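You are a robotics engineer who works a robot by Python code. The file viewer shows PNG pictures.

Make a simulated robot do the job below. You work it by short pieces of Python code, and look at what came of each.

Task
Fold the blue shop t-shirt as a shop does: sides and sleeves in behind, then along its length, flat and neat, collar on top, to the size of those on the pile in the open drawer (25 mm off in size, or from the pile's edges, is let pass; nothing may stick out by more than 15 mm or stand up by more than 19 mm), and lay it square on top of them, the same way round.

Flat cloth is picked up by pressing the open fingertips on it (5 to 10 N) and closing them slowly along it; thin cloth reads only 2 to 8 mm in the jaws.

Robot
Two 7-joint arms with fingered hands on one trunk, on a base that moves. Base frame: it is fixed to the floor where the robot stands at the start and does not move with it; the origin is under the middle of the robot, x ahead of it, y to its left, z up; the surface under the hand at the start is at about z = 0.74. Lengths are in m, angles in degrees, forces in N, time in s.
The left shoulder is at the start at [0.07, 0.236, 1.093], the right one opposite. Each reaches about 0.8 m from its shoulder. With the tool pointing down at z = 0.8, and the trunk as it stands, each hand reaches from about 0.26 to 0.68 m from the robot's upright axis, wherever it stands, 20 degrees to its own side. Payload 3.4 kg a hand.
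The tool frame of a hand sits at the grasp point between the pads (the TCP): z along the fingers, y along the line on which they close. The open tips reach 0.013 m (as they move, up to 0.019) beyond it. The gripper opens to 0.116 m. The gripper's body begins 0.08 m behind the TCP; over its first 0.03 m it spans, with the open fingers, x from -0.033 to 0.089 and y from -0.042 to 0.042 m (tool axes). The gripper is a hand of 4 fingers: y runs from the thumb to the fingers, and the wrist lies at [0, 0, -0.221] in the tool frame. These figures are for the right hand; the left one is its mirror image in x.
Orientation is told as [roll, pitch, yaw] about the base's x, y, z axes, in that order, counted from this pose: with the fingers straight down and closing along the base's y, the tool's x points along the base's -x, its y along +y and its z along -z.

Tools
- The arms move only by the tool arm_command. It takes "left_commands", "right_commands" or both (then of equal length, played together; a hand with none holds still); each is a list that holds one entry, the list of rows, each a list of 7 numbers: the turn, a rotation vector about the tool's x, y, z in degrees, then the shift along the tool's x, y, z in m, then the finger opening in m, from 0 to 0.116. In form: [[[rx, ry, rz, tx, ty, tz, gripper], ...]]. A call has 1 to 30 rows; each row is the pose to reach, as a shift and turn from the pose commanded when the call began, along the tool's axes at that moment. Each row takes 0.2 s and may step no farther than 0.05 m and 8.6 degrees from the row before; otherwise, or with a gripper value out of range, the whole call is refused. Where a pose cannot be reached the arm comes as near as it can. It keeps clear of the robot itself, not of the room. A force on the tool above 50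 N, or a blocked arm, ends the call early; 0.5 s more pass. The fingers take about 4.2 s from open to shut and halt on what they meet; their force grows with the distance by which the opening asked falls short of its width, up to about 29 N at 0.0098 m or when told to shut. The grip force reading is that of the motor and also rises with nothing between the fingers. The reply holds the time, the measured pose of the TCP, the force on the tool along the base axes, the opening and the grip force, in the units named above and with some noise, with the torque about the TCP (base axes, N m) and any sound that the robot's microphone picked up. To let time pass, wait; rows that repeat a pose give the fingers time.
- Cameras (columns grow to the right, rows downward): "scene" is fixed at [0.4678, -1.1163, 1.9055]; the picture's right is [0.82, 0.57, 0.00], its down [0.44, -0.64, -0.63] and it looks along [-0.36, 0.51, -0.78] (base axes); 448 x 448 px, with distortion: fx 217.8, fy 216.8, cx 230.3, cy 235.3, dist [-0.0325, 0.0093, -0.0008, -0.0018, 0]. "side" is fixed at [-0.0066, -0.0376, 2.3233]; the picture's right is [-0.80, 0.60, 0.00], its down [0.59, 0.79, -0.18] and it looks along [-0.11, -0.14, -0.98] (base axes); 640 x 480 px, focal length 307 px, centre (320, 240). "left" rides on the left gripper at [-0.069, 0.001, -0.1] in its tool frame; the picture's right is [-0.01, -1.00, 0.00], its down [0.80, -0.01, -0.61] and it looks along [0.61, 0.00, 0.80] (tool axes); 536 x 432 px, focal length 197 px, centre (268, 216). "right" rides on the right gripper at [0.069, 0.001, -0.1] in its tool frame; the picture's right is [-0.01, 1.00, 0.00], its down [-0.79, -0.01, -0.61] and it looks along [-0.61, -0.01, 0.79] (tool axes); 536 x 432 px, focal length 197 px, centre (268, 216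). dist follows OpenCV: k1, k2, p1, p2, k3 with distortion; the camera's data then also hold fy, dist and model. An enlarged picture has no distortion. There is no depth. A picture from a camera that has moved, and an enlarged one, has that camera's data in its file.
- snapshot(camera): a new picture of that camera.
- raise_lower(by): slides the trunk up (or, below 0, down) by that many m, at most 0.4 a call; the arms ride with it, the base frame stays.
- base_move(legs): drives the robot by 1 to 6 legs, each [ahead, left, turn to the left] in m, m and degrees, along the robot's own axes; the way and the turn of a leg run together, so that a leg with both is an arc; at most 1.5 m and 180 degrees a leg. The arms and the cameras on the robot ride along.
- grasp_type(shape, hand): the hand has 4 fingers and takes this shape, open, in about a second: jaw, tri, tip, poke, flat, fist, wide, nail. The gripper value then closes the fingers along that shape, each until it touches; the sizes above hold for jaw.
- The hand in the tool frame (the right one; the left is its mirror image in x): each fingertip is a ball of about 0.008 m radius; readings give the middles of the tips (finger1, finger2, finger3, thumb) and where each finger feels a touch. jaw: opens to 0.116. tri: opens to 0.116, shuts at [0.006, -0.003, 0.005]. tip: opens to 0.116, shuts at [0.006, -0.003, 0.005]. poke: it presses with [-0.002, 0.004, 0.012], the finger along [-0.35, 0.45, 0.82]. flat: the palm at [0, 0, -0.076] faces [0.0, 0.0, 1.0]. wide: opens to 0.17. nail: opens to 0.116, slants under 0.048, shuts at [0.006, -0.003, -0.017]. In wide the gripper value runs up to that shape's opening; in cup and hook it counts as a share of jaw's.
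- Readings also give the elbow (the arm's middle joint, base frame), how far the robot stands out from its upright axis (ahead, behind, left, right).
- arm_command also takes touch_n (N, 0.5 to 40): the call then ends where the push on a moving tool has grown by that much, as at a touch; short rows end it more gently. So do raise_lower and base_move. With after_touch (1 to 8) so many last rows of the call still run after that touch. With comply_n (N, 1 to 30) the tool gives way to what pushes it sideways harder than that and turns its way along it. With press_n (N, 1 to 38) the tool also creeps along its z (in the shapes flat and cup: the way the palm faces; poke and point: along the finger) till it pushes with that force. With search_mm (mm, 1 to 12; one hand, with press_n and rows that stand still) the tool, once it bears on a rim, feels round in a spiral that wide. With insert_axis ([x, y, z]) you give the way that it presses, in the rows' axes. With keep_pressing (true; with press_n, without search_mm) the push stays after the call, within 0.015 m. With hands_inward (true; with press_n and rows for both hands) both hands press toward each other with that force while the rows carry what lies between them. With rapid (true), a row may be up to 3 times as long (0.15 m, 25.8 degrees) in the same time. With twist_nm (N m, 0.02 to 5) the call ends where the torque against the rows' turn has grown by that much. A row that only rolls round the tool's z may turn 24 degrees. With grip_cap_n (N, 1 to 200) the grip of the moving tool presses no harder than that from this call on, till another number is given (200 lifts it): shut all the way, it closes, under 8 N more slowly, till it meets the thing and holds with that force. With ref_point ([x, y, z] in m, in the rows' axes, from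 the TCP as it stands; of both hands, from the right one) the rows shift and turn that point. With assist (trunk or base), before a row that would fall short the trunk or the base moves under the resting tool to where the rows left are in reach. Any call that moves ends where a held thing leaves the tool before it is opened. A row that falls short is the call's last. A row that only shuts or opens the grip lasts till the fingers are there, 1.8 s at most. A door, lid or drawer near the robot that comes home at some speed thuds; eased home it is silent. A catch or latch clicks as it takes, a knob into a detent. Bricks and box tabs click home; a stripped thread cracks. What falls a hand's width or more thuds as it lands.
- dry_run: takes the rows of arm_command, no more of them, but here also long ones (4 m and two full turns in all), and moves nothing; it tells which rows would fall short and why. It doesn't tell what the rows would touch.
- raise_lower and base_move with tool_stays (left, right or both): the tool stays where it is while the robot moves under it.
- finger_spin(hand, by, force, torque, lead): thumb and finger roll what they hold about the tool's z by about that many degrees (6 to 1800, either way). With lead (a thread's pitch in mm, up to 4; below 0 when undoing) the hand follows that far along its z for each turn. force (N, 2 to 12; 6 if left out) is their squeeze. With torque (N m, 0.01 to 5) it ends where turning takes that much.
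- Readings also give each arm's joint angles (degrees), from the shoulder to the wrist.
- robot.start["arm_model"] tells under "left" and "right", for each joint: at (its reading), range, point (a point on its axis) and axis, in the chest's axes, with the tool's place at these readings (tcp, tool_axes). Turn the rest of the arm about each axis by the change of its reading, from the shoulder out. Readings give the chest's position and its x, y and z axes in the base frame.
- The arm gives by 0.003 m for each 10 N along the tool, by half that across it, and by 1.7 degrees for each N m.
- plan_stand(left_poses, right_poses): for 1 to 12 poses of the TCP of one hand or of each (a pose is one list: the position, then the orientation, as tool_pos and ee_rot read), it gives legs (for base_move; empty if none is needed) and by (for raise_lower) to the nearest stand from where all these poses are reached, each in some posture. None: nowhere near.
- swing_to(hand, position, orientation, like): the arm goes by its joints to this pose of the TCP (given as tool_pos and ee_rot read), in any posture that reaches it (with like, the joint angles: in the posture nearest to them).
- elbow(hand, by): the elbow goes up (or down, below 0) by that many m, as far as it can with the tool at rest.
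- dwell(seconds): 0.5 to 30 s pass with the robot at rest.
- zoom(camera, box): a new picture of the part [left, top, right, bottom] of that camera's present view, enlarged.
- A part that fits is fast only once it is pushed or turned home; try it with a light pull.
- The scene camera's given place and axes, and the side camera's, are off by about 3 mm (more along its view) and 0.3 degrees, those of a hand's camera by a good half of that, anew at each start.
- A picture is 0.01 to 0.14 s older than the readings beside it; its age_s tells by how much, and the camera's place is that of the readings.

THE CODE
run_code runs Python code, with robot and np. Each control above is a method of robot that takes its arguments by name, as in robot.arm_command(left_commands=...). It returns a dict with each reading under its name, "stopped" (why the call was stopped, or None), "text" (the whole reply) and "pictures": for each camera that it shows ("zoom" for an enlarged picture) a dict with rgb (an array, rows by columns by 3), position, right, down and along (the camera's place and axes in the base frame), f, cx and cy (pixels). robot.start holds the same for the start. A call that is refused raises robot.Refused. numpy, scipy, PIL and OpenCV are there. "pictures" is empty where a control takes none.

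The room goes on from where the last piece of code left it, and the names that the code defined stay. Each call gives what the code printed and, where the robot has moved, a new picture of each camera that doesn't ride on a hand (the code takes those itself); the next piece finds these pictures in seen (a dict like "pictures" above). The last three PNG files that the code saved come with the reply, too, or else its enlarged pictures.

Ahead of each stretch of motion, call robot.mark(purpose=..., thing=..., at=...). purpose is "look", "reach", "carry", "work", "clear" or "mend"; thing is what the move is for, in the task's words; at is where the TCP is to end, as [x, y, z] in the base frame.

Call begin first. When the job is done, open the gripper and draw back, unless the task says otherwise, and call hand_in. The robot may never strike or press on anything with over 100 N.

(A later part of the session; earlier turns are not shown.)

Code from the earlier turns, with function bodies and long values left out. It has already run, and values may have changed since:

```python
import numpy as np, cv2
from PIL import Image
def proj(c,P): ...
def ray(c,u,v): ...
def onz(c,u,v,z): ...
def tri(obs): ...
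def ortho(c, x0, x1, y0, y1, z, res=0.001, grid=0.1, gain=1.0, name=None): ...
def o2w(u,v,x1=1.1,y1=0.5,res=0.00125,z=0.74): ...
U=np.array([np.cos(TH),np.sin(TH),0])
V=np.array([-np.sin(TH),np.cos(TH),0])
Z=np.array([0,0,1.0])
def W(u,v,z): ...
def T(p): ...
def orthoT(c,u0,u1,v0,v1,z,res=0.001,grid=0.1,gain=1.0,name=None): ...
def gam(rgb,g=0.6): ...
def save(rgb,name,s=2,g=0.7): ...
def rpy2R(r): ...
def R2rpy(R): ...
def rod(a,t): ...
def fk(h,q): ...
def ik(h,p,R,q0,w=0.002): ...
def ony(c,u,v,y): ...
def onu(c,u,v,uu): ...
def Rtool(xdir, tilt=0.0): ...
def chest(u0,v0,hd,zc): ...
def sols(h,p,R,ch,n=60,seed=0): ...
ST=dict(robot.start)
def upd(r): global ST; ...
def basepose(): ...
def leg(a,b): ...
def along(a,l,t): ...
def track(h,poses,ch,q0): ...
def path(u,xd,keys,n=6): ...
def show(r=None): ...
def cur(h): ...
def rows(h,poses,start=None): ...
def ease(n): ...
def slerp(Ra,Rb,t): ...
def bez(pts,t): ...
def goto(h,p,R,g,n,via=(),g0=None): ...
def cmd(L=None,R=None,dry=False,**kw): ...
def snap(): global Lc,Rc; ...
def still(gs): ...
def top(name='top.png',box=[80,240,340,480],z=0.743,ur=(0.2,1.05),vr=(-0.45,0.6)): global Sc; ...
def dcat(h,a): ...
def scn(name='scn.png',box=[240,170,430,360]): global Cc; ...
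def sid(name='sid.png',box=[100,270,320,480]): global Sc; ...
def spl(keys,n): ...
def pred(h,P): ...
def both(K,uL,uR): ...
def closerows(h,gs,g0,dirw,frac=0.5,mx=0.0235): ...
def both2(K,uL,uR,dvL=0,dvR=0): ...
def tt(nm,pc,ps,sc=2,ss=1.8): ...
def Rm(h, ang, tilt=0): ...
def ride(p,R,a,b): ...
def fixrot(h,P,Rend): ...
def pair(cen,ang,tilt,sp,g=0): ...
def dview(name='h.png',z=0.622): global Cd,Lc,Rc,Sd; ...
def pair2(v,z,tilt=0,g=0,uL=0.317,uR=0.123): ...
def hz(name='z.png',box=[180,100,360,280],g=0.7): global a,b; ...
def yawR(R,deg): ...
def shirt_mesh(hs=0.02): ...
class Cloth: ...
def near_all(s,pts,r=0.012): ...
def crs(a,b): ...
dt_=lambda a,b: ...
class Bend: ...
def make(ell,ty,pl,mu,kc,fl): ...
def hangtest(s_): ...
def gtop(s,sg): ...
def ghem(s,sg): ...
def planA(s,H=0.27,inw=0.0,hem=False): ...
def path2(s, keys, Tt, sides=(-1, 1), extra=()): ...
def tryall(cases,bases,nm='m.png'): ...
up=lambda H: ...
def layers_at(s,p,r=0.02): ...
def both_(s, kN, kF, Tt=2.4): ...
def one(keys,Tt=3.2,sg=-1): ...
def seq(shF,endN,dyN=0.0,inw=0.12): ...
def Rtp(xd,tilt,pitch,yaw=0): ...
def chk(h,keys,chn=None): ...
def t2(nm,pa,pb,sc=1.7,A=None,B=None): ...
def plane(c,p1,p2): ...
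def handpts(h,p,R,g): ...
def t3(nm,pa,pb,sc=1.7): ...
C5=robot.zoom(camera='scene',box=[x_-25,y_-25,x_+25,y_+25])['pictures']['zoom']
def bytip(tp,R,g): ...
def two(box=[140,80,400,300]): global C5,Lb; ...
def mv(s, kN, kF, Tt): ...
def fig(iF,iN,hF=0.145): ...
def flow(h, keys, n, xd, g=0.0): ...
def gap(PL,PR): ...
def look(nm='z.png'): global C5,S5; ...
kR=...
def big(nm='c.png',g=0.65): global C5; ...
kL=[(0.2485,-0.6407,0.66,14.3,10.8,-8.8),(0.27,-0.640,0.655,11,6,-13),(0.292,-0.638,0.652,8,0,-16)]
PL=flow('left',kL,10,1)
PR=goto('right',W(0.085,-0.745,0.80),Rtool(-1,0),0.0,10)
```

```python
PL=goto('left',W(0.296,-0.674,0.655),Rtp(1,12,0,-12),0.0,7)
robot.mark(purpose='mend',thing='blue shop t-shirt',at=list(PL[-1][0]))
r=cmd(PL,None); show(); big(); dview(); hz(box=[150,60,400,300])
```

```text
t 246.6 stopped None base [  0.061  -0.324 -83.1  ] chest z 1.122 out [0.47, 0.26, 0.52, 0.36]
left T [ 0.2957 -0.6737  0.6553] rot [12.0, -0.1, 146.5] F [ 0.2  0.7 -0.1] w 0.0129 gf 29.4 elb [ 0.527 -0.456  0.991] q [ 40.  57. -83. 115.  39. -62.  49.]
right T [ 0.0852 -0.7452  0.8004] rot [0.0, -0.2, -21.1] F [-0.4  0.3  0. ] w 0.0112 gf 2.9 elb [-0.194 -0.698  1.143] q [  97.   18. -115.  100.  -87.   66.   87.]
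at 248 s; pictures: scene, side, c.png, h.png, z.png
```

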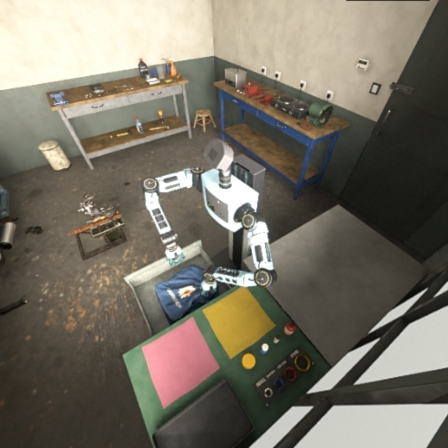

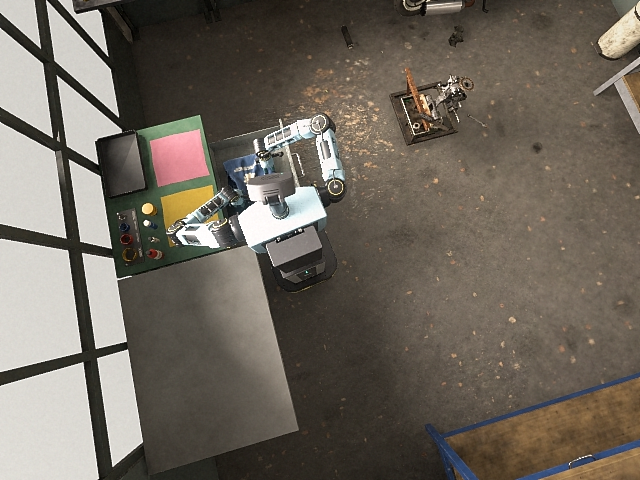

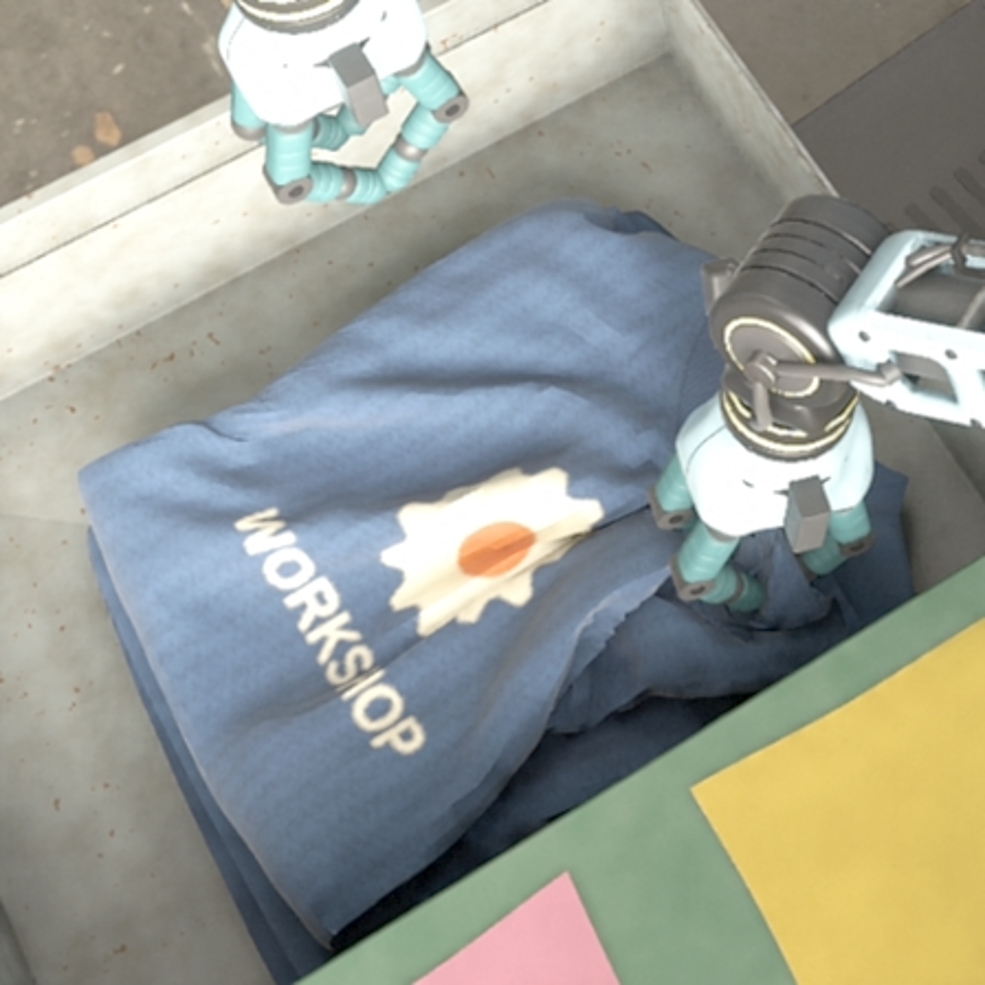

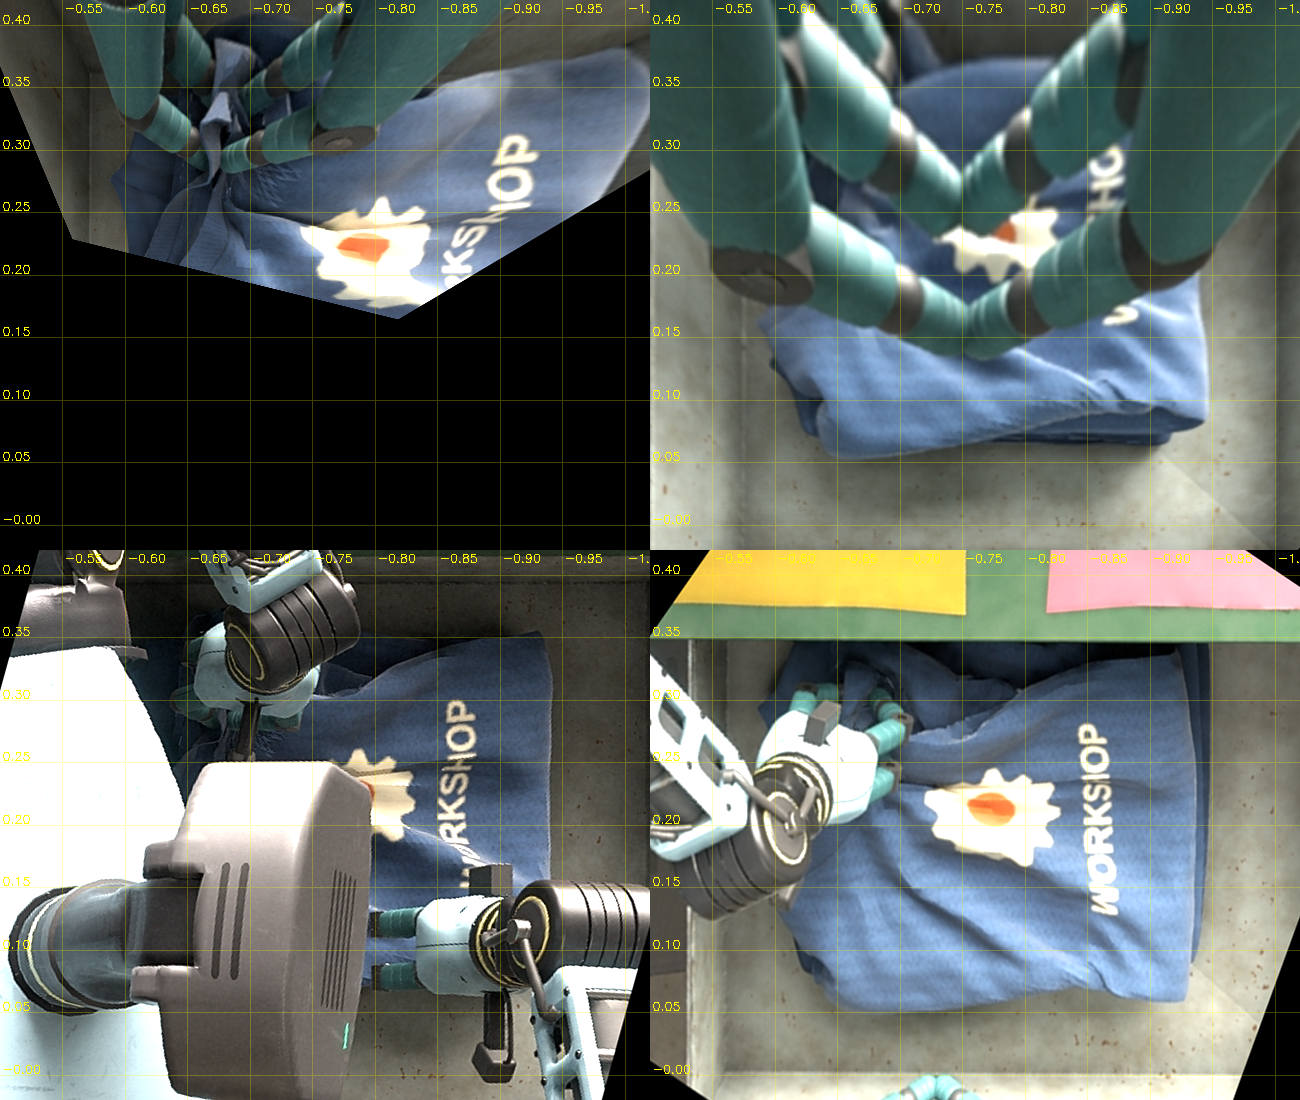

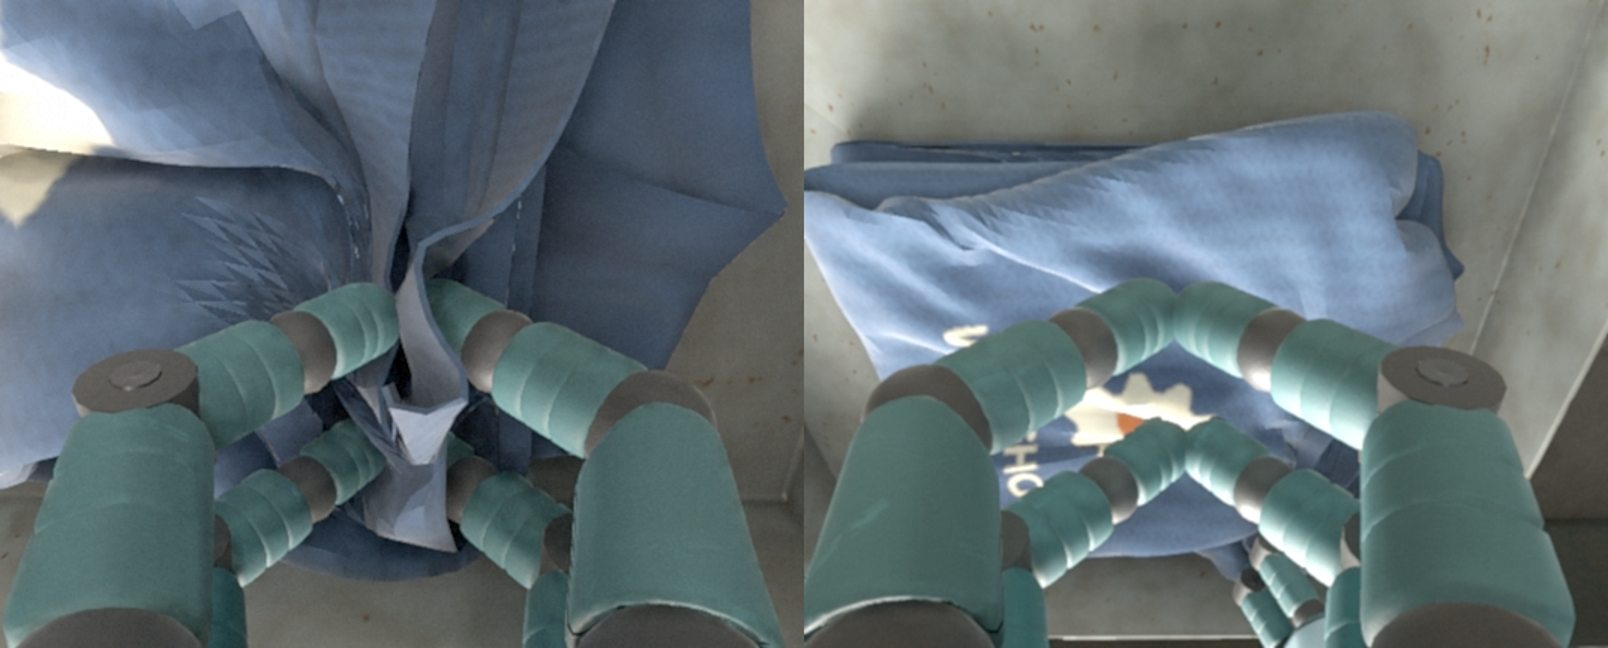

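```python
from scipy.ndimage import gaussian_filter as gfl, uniform_filter as ufl
def grab2():
    pc_=proj(seen['scene'],W(0.21,-0.77,0.64)); a_,b_=int(pc_[0]),int(pc_[1])
    Cs=[robot.zoom(camera='scene',box=[a_-40,b_-40,a_+40,b_+40])['pictures']['zoom'] for _ in range(3)]
    pc_=proj(seen['side'],W(0.21,-0.77,0.64)); a_,b_=int(pc_[0]),int(pc_[1])
    Ss=[robot.zoom(camera='side',box=[a_-54,b_-41,a_+54,b_+41])['pictures']['zoom'] for _ in range(3)]
    av=lambda L:dict(L[0],rgb=np.mean([c['rgb'] for c in L],0).astype(np.float32))
    return av(Cs),av(Ss)
def og(c,z,du=0,dv=0,res=0.001,bx=(0.02,0.40,-0.98,-0.56)):
    VV,UU=np.meshgrid(np.arange(bx[3],bx[2],-res)+dv,np.arange(bx[1],bx[0],-res)+du); P=UU[...,None]*U+VV[...,None]*V+z*Z
    uv=proj(c,P).astype(np.float32)-0.5; g=np.log(np.asarray(c['rgb'],np.float32).mean(2)+8)
    im=cv2.remap(g,uv[...,0],uv[...,1],cv2.INTER_LINEAR,borderMode=cv2.BORDER_REPLICATE); im=gfl(im,0.8); return im-gfl(im,5)
def sweep(A,B,off=(0,0),zs=np.arange(0.58,0.70,0.002),w=5):
    o=[]
    for z in zs:
        a=og(A,z); b=og(B,z,*off); o.append(gfl(a*b,w)/np.sqrt(gfl(a*a,w)*gfl(b*b,w)+1e-12))
    return np.array(o),zs
Cg,Sg=grab2(); best=[]
for d in np.arange(-0.006,0.0061,0.002):
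    o_,zs=sweep(Cg,Sg,(d*0.707,d*0.707),np.arange(0.63,0.69,0.003)); best.append((round(float(o_.max(0)[90:260,230:330].mean()),3),round(d,4)))
print(best); dbest=max(best)[1]; OFF=(dbest*0.707,dbest*0.707)
def hmap(A,B,off,nm='hm.png',lo=0.62,hi=0.68):
    o_,zs=sweep(A,B,off); o_=gfl(np.clip(o_,0,1)**2,(0.7,3,3)); H=zs[o_.argmax(0)]; q=o_.max(0)
    col=cv2.applyColorMap((np.clip((H-lo)/(hi-lo),0,1)*255).astype(np.uint8),cv2.COLORMAP_TURBO)[...,::-1].copy(); col[q<0.2]=60
    col=cv2.resize(col,None,fx=2,fy=2,interpolation=cv2.INTER_NEAREST)
    for i in range(15,H.shape[0],25):
        for j in range(15,H.shape[1],25):
            if q[i,j]>0.2: cv2.putText(col,'%d'%round((H[i,j]-0.6)*1000),(2*j-9,2*i+4),0,0.45,(255,255,255),1)
    Image.fromarray(np.hstack([col,orthoT(dict(A,rgb=np.asarray(A['rgb']).astype(np.uint8)),0.02,0.40,-0.98,-0.56,0.64,res=0.0005,grid=0.05,gain=1.2)[:col.shape[0],:col.shape[1]]])).save(nm); return H,q
H_,q_=hmap(Cg,Sg,OFF)
```

```text
[(0.39, np.float64(-0.006)), (0.436, np.float64(-0.004)), (0.568, np.float64(-0.002)), (0.717, np.float64(0.0)), (0.626, np.float64(0.002)), (0.508, np.float64(0.004)), (0.481, np.float64(0.006))]
at 252 s; pictures: hm.png
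```

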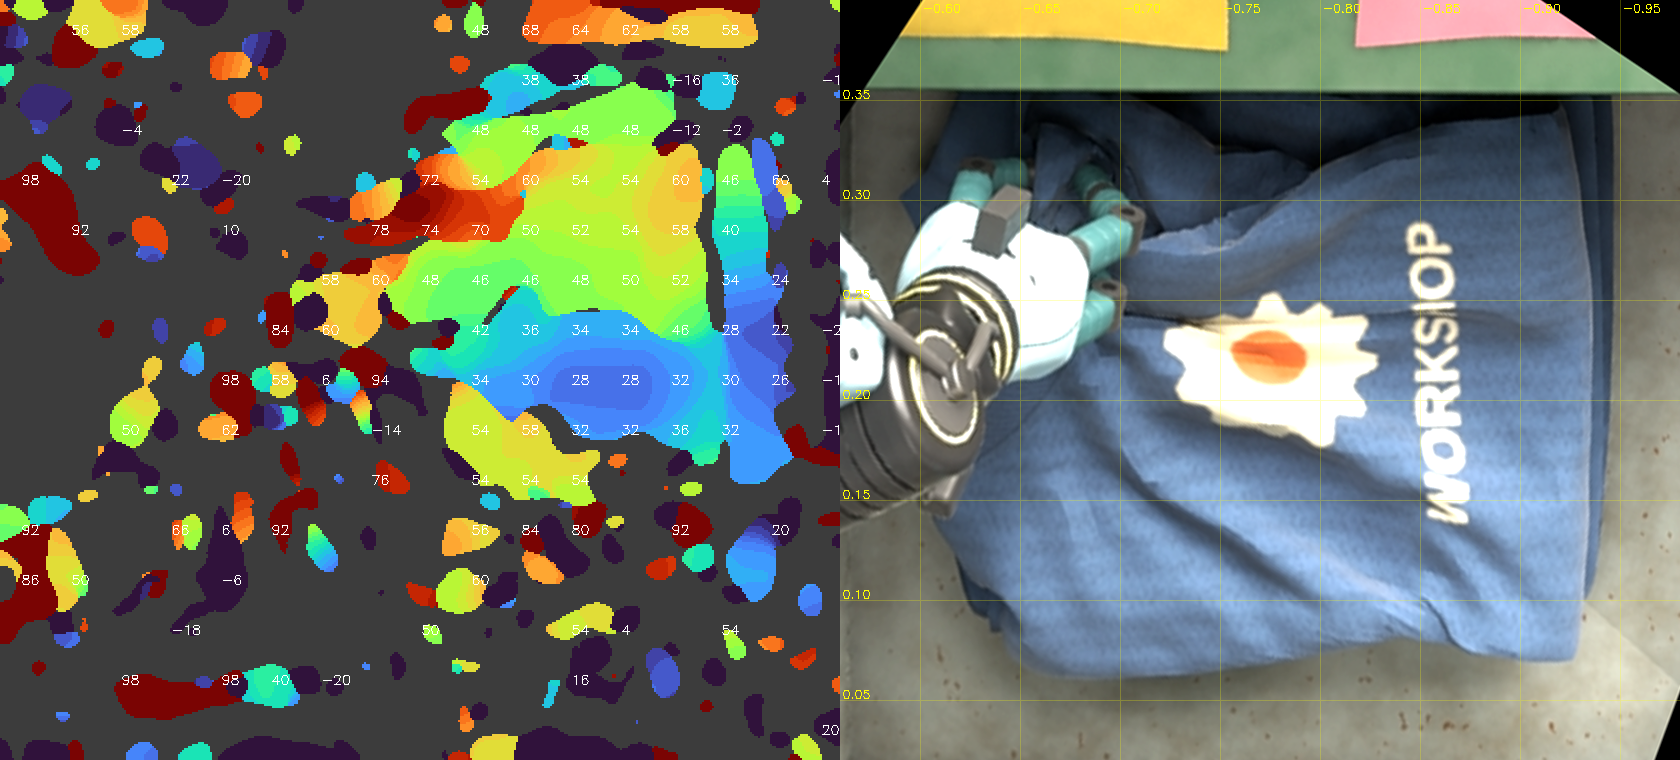

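```python
robot.mark(purpose='mend',thing='blue shop t-shirt',at=list(W(0.304,-0.648,0.652)))
PL=goto('left',W(0.304,-0.650,0.651),Rtp(1,8,0,-12),0.0,5)
p1_,R1_=PL[-1][:2]
PL+=[(p1_+V*0.0012*i,R1_,0.013+0.0055*i) for i in range(1,8)]
r=cmd(PL,None); show()
PL=goto('left',W(0.315,-0.625,0.775),Rtp(1,10,5,0),0.055,9,via=[W(0.304,-0.64,0.71)],g0=0.052)
PR=goto('right',W(0.06,-0.76,0.83),Rtp(-1,10,-10),0.011,9)
r=cmd(PL,PR); show(); big(); dview()
```

```text
t 255.0 stopped None base [  0.061  -0.324 -83.1  ] chest z 1.122 out [0.47, 0.26, 0.52, 0.36]
left T [ 0.3046 -0.6417  0.651 ] rot [7.9, -0.2, 146.6] F [0.5 0.1 0.2] w 0.0498 gf 0.1 elb [ 0.534 -0.445  0.996] q [ 38.  60. -84. 118.  41. -64.  48.]
right T [ 0.0852 -0.7452  0.8004] rot [0.0, -0.2, -21.1] F [-0.7  0.4  0.7] w 0.0116 gf 17.2 elb [-0.194 -0.698  1.143] q [  97.   18. -115.  100.  -87.   66.   86.]
t 257.5 stopped None base [  0.061  -0.324 -83.1  ] chest z 1.122 out [0.48, 0.26, 0.56, 0.43]
left T [ 0.3135 -0.625   0.7747] rot [10.0, -4.9, 159.0] F [ 0.3  0.3 -0.8] w 0.0535 gf 0.0 elb [ 0.568 -0.404  1.061] q [ 43.  76. -73. 140.  54. -70.  60.]
right T [ 0.0601 -0.7596  0.8298] rot [-10.1, -9.8, -21.2] F [-0.8 -0.2 -0.2] w 0.0116 gf 0.1 elb [-0.257 -0.682  1.162] q [ 102.   31. -117.  116. -101.   58.   94.]
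at 257 s; pictures: scene, side, c.png, h.png
```

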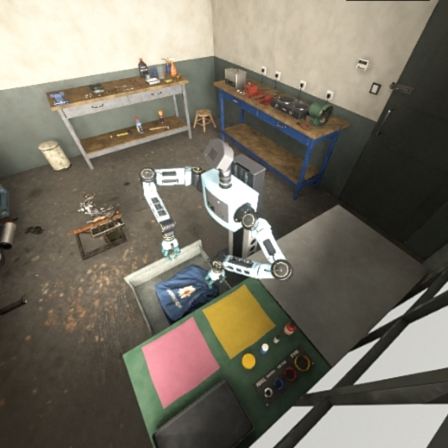

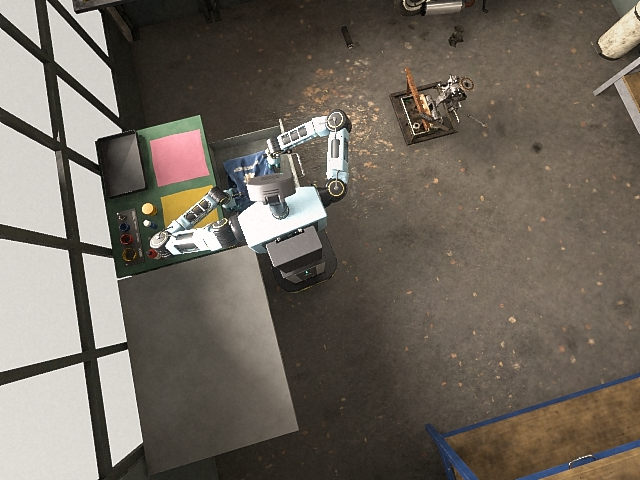

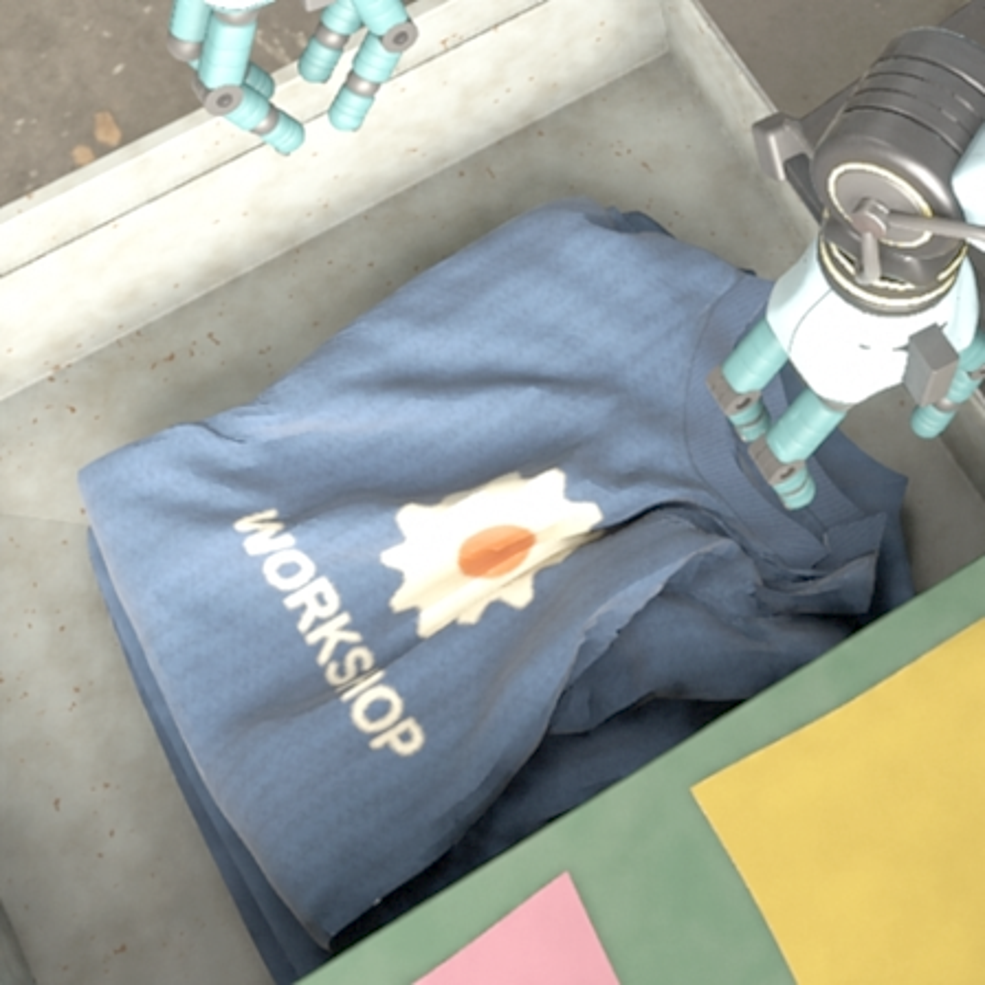

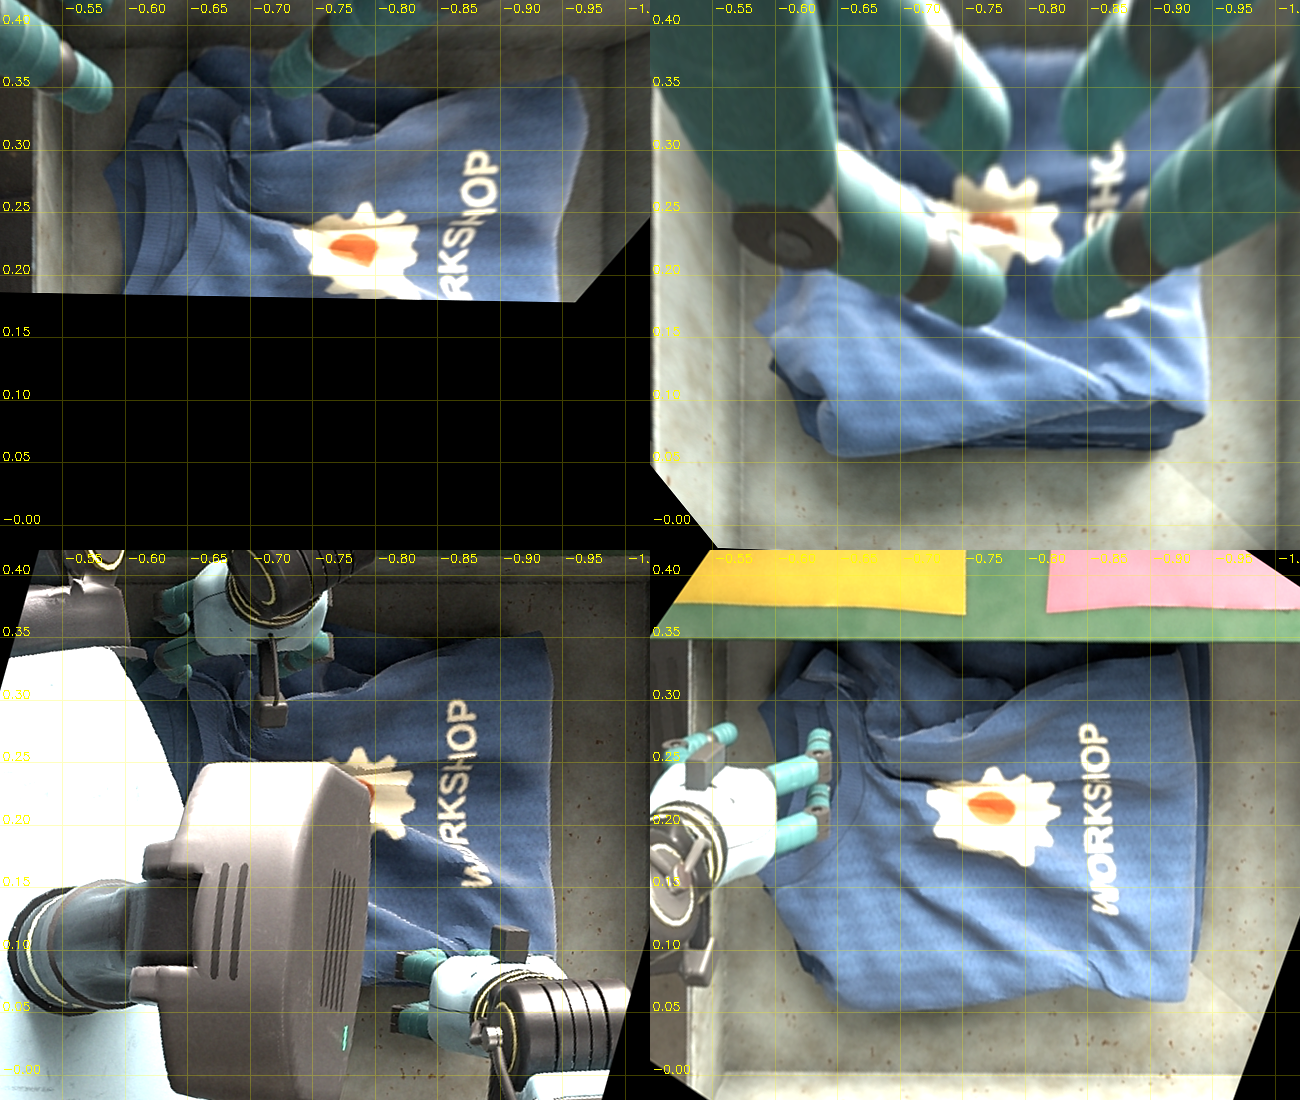

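```python
print(ST['right_fingertips'],ST['right_shape'],ST['right_grip_width'])
Cg,Sg=grab2(); H_,q_=hmap(Cg,Sg,OFF)
Lq=robot.zoom(camera='left',box=[20,0,380,260])['pictures']['zoom']; save(Lq['rgb'],'l.png',2.2,0.6)
```

```text
[[0.0191, 0.0145, 0.004], [-0.0183, 0.014, 0.0054], [-0.0184, -0.014, 0.0043], [0.0197, -0.0142, 0.005]] jaw 0.0116
at 257 s; pictures: hm.png, l.png
```

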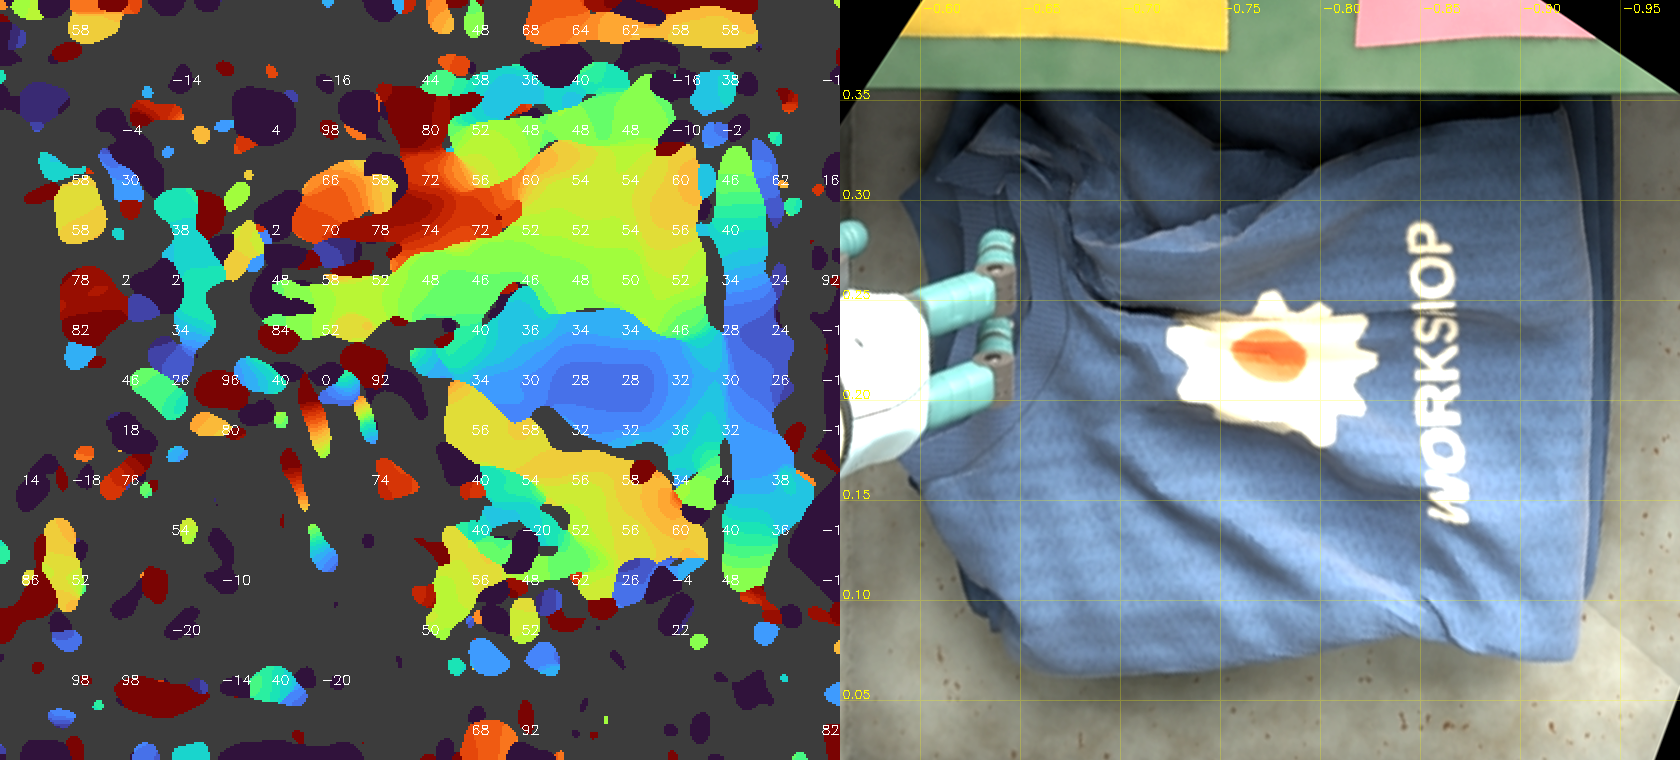

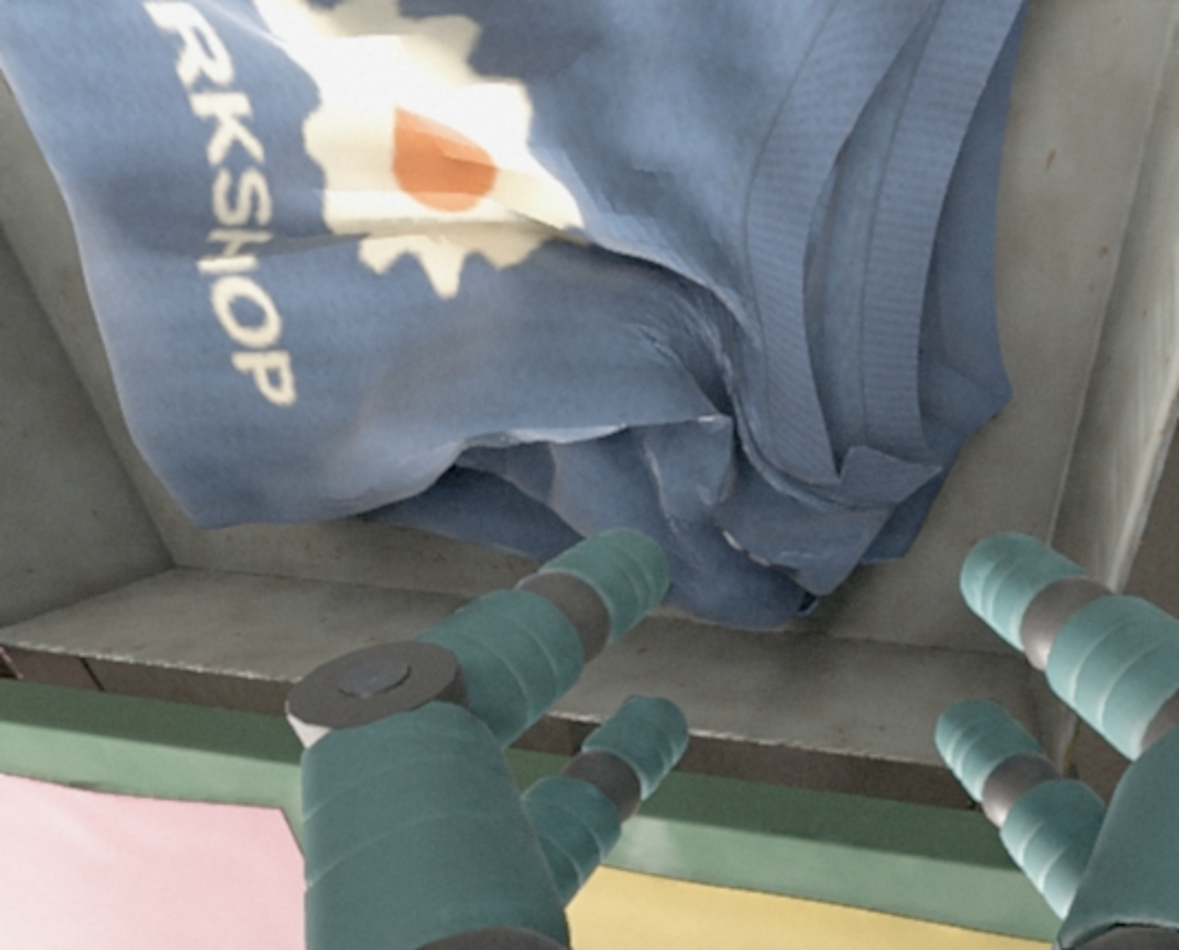

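```python
ch0=(np.array(ST['chest position']),np.array(ST['chest axes']).T); fw=ch0[1][:,0]
for back,dz in ((0,0),(0.05,-0.08),(0.07,-0.12)):
    chn=(ch0[0]-fw*back+Z*dz,ch0[1]); print('--',back,dz)
    chk('left',[(W(0.31,-0.75,0.70),Rtp(1,5,0)),(W(0.314,-0.905,0.642),Rtp(1,10,0)),(W(0.335,-0.68,0.645),Rtp(1,0,-8)),(W(0.30,-0.62,0.645),Rtp(1,0,0))],chn)
    chk('right',[(W(0.115,-0.8,0.72),Rtp(-1,5,0)),(W(0.115,-0.905,0.642),Rtp(-1,10,0)),(W(0.21,-0.91,0.642),Rtp(-1,10,0)),(W(0.06,-0.68,0.635),Rtp(-1,0,0))],chn)
```

```text
-- 0 0
left [ 0.31 -0.75  0.7 ] err 0.0000 [ 50.  47. -76. 100.  57. -75.  47.] [ 0.5  -0.51  0.99]
left [ 0.314 -0.905  0.642] err 0.0000 [ 57.  15. -74.  39.  61. -60.  19.] [ 0.37 -0.59  0.98]
left [ 0.335 -0.68   0.645] err 0.0000 [ 44.  49. -82. 103.  48. -77.  52.] [ 0.51 -0.49  0.98]
left [ 0.3   -0.62   0.645] err 0.0000 [ 38.  56. -83. 115.  47. -71.  58.] [ 0.53 -0.45  0.98]
right [ 0.115 -0.8    0.72 ] err 0.0000 [  85.    7. -117.   77.  -94.   61.   80.] [-0.14 -0.7   1.08]
right [ 0.115 -0.905  0.642] err 0.0013 [  63.  -17. -107.   11.  -94.   54.   42.] [-0.03 -0.63  1.  ]
right [ 0.21  -0.91   0.642] err 0.0176 [  60.  -23. -106.   11. -104.   41.   52.] [-0.01 -0.61  1.  ]
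right [ 0.06  -0.68   0.635] err 0.0000 [  70.   19. -117.   95. -115.   60.   95.] [-0.2  -0.68  1.02]
-- 0.05 -0.08
left [ 0.31 -0.75  0.7 ] err 0.0000 [ 59.  44. -72.  96.  65. -85.  42.] [ 0.49 -0.49  0.94]
left [ 0.314 -0.905  0.642] err 0.0000 [ 68.   6. -71.  21.  65. -65.   9.] [ 0.33 -0.58  0.95]
left [ 0.335 -0.68   0.645] err 0.0000 [ 55.  49. -79. 104.  59. -86.  48.] [ 0.51 -0.46  0.93]
left [ 0.3   -0.62   0.645] err 0.0000 [ 50.  57. -79. 118.  60. -80.  54.] [ 0.53 -0.43  0.93]
right [ 0.115 -0.8    0.72 ] err 0.0000 [  91.    7. -111.   70.  -87.   69.   70.] [-0.14 -0.65  1.04]
right [ 0.115 -0.905  0.642] err 0.0037 [ 71. -16. -97.  11. -99.  60.  39.] [-0.04 -0.6   0.96]
right [ 0.21  -0.91   0.642] err 0.0185 [  68.  -22.  -94.   11. -108.   47.   47.] [-0.01 -0.58  0.95]
right [ 0.06  -0.68   0.635] err 0.0269 [  63.  -23.  -90.    7. -101.  100.   39.] [-0.01 -0.57  0.93]
-- 0.07 -0.12
left [ 0.31 -0.75  0.7 ] err 0.0000 [ 64.  42. -70.  93.  68. -89.  40.] [ 0.48 -0.48  0.91]
left [ 0.314 -0.905  0.642] err 0.0012 [ 74.   1. -70.  11.  66. -67.   4.] [ 0.3  -0.57  0.93]
left [ 0.335 -0.68   0.645] err 0.0308 [  70.   -4.  -93.    2.   82. -108.    3.] [ 0.28 -0.56  0.91]
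left [ 0.3   -0.62   0.645] err 0.0443 [  67.   -5. -147.    2.  145. -115.   -0.] [ 0.29 -0.54  0.87]
right [ 0.115 -0.8    0.72 ] err 0.0000 [  93.    5. -108.   65.  -84.   74.   66.] [-0.14 -0.63  1.01]
right [ 0.115 -0.905  0.642] err 0.0050 [  75.  -16.  -93.   11. -100.   62.   37.] [-0.04 -0.59  0.93]
right [ 0.21  -0.91   0.642] err 0.0192 [  72.  -22.  -88.   11. -112.   50.   45.] [-0.02 -0.57  0.93]
right [ 0.06  -0.68   0.635] err 0.0000 [  75.   24.  -99.   97. -106.   77.   83.] [-0.23 -0.61  0.93]
at 257 s; pictures: none, as the robot has not moved
```

```python
robot.mark(purpose='mend',thing='blue shop t-shirt',at=list(W(0.123,-0.555,0.775)))
wp=[basepose(),[-0.21,-0.43,-35],[-0.212,-0.765,0]]
r=upd(robot.base_move(legs=[leg(p,q) for p,q in zip(wp[:-1],wp[1:])])); show()
seen_=dict(seen)
Cg,Sg=grab2(); H_,q_=hmap(Cg,Sg,OFF); dview(z=0.635)
```

```text
t 262.3 stopped None base [-0.205 -0.777  2.2  ] chest z 1.122 out [0.48, 0.26, 0.56, 0.43]
left T [ 0.1115 -0.5459  0.7746] rot [10.0, -4.8, -115.4] F [0.1 0.1 0.1] w 0.0535 gf 0.1 elb [-0.088 -0.275  1.062] q [ 43.  77. -73. 140.  54. -70.  60.]
right T [ 0.2263 -0.8095  0.8296] rot [-10.0, -9.8, 64.3] F [ 0.3 -0.5  0.4] w 0.0116 gf 0.2 elb [ 0.124 -1.119  1.162] q [ 102.   31. -117.  116. -101.   58.   94.]
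at 262 s; pictures: scene, side, hm.png, h.png
```

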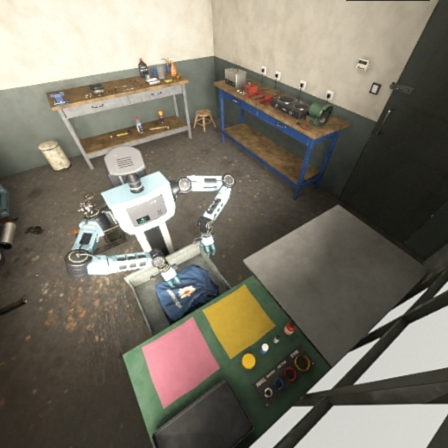

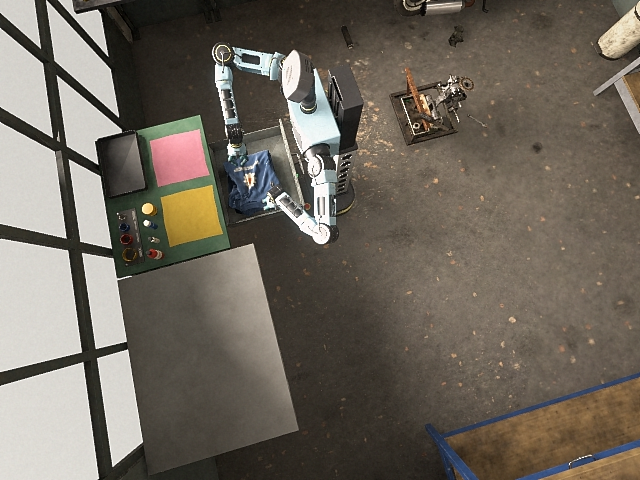

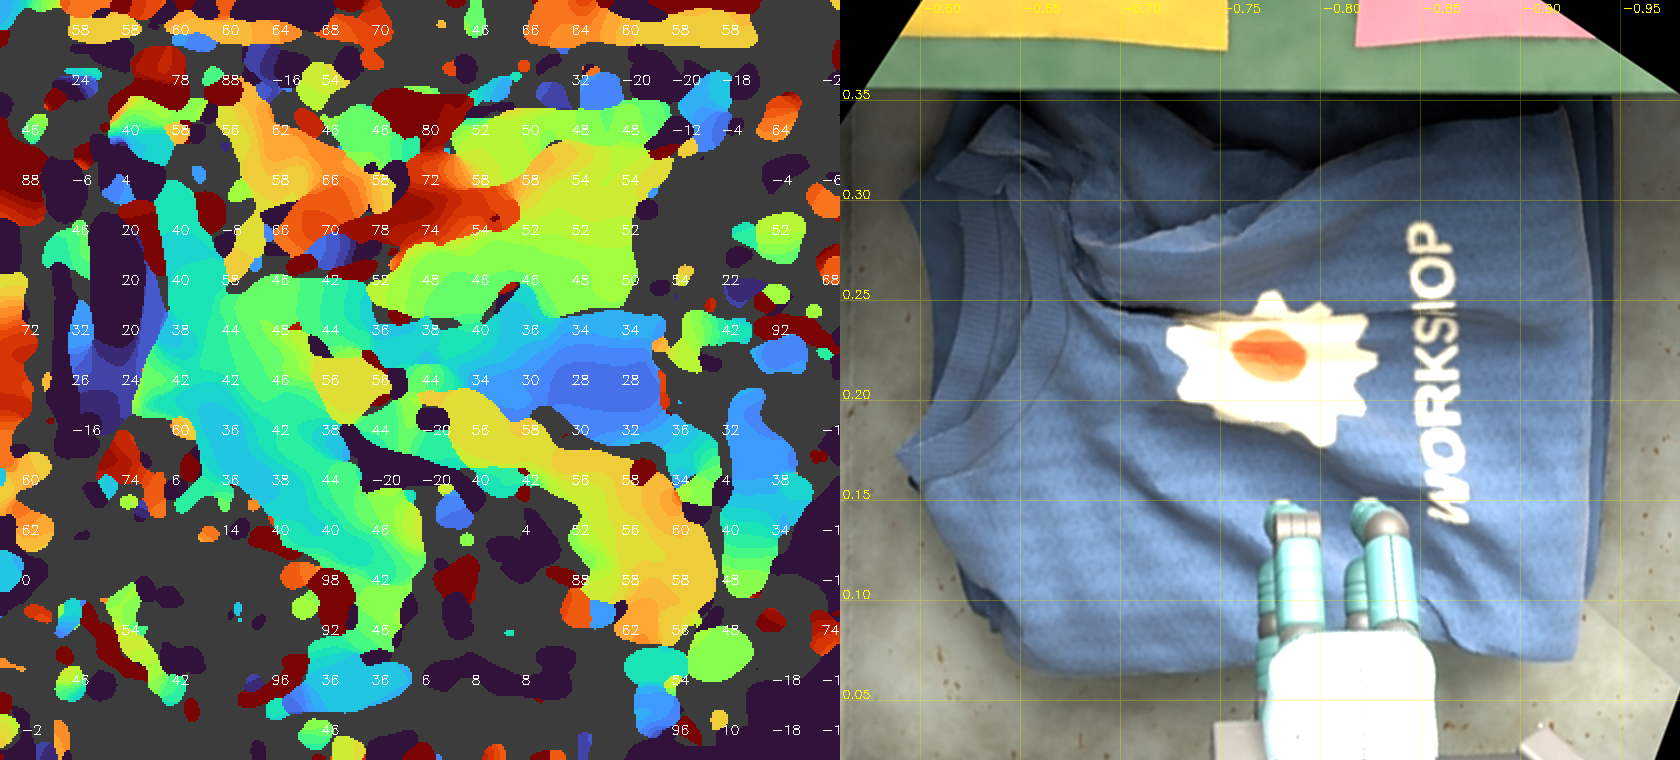

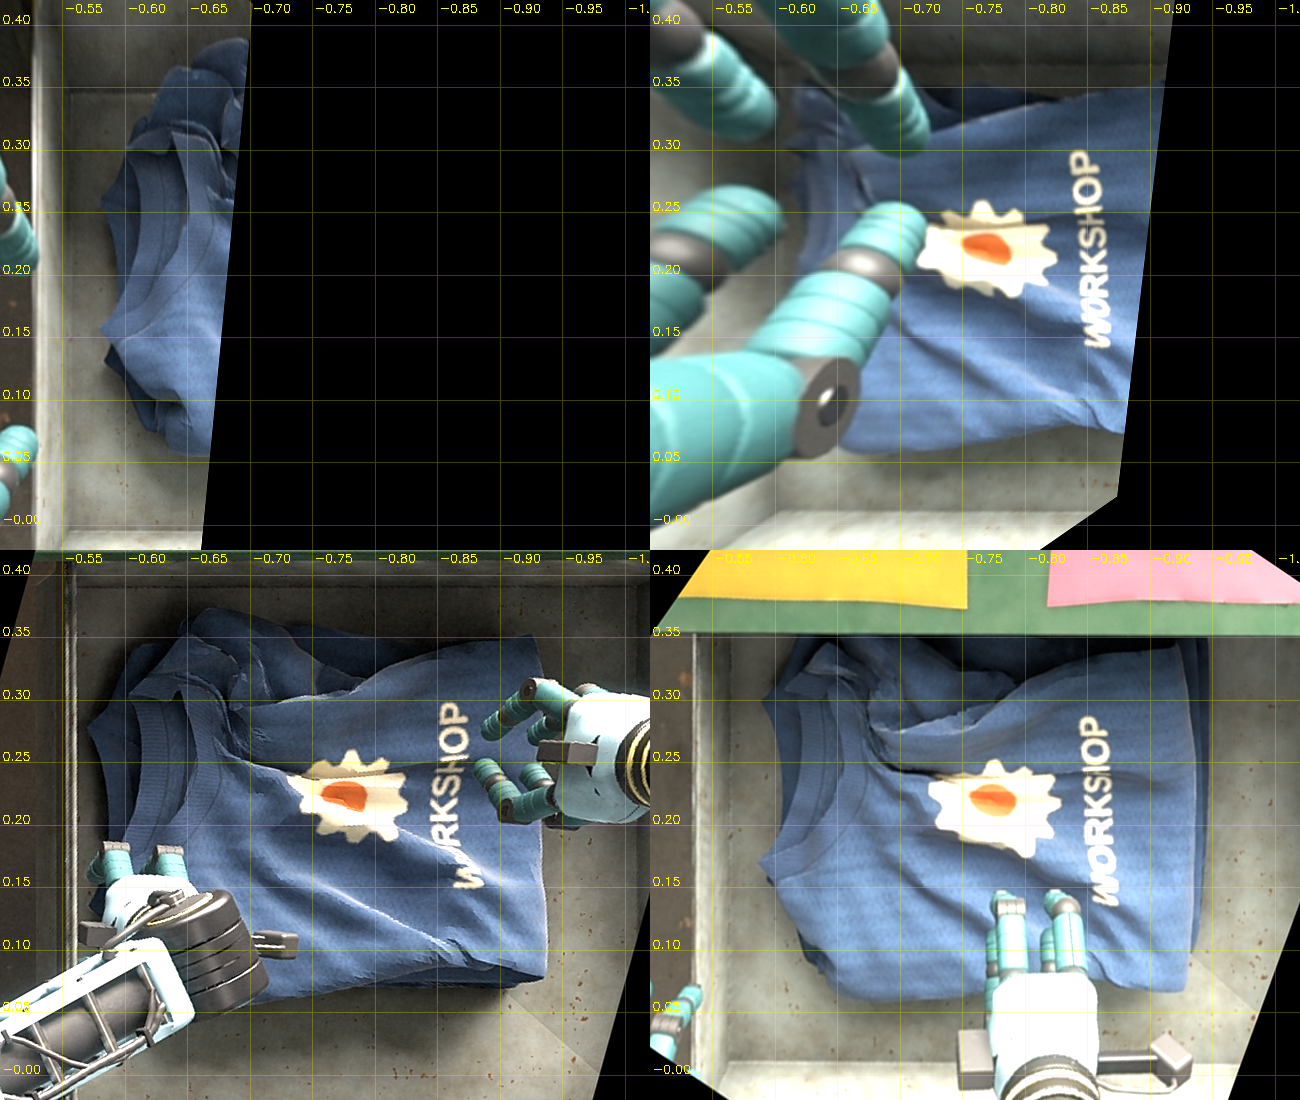

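```python
def sidez(u0,u1,v0,v1,res,gain=2.0,nm='o.png',z=0.64,n=3,g=0.8):
    P_=proj(seen['side'],np.array([W(a,b,z) for a in (u0,u1) for b in (v0,v1)])); bx=[int(P_[:,0].min()-1),int(P_[:,1].min()-1),int(P_[:,0].max()+2),int(P_[:,1].max()+2)]
    L=[robot.zoom(camera='side',box=bx)['pictures']['zoom'] for _ in range(n)]
    c=dict(L[0],rgb=(255*(np.mean([c['rgb'] for c in L],0)/255)**g).astype(np.uint8)); orthoT(c,u0,u1,v0,v1,z,res=res,grid=0.05,gain=gain,name=nm)
sidez(0.19,0.40,-0.86,-0.56,0.00025,1.7)
```

```text
at 262 s; pictures: o.png
```

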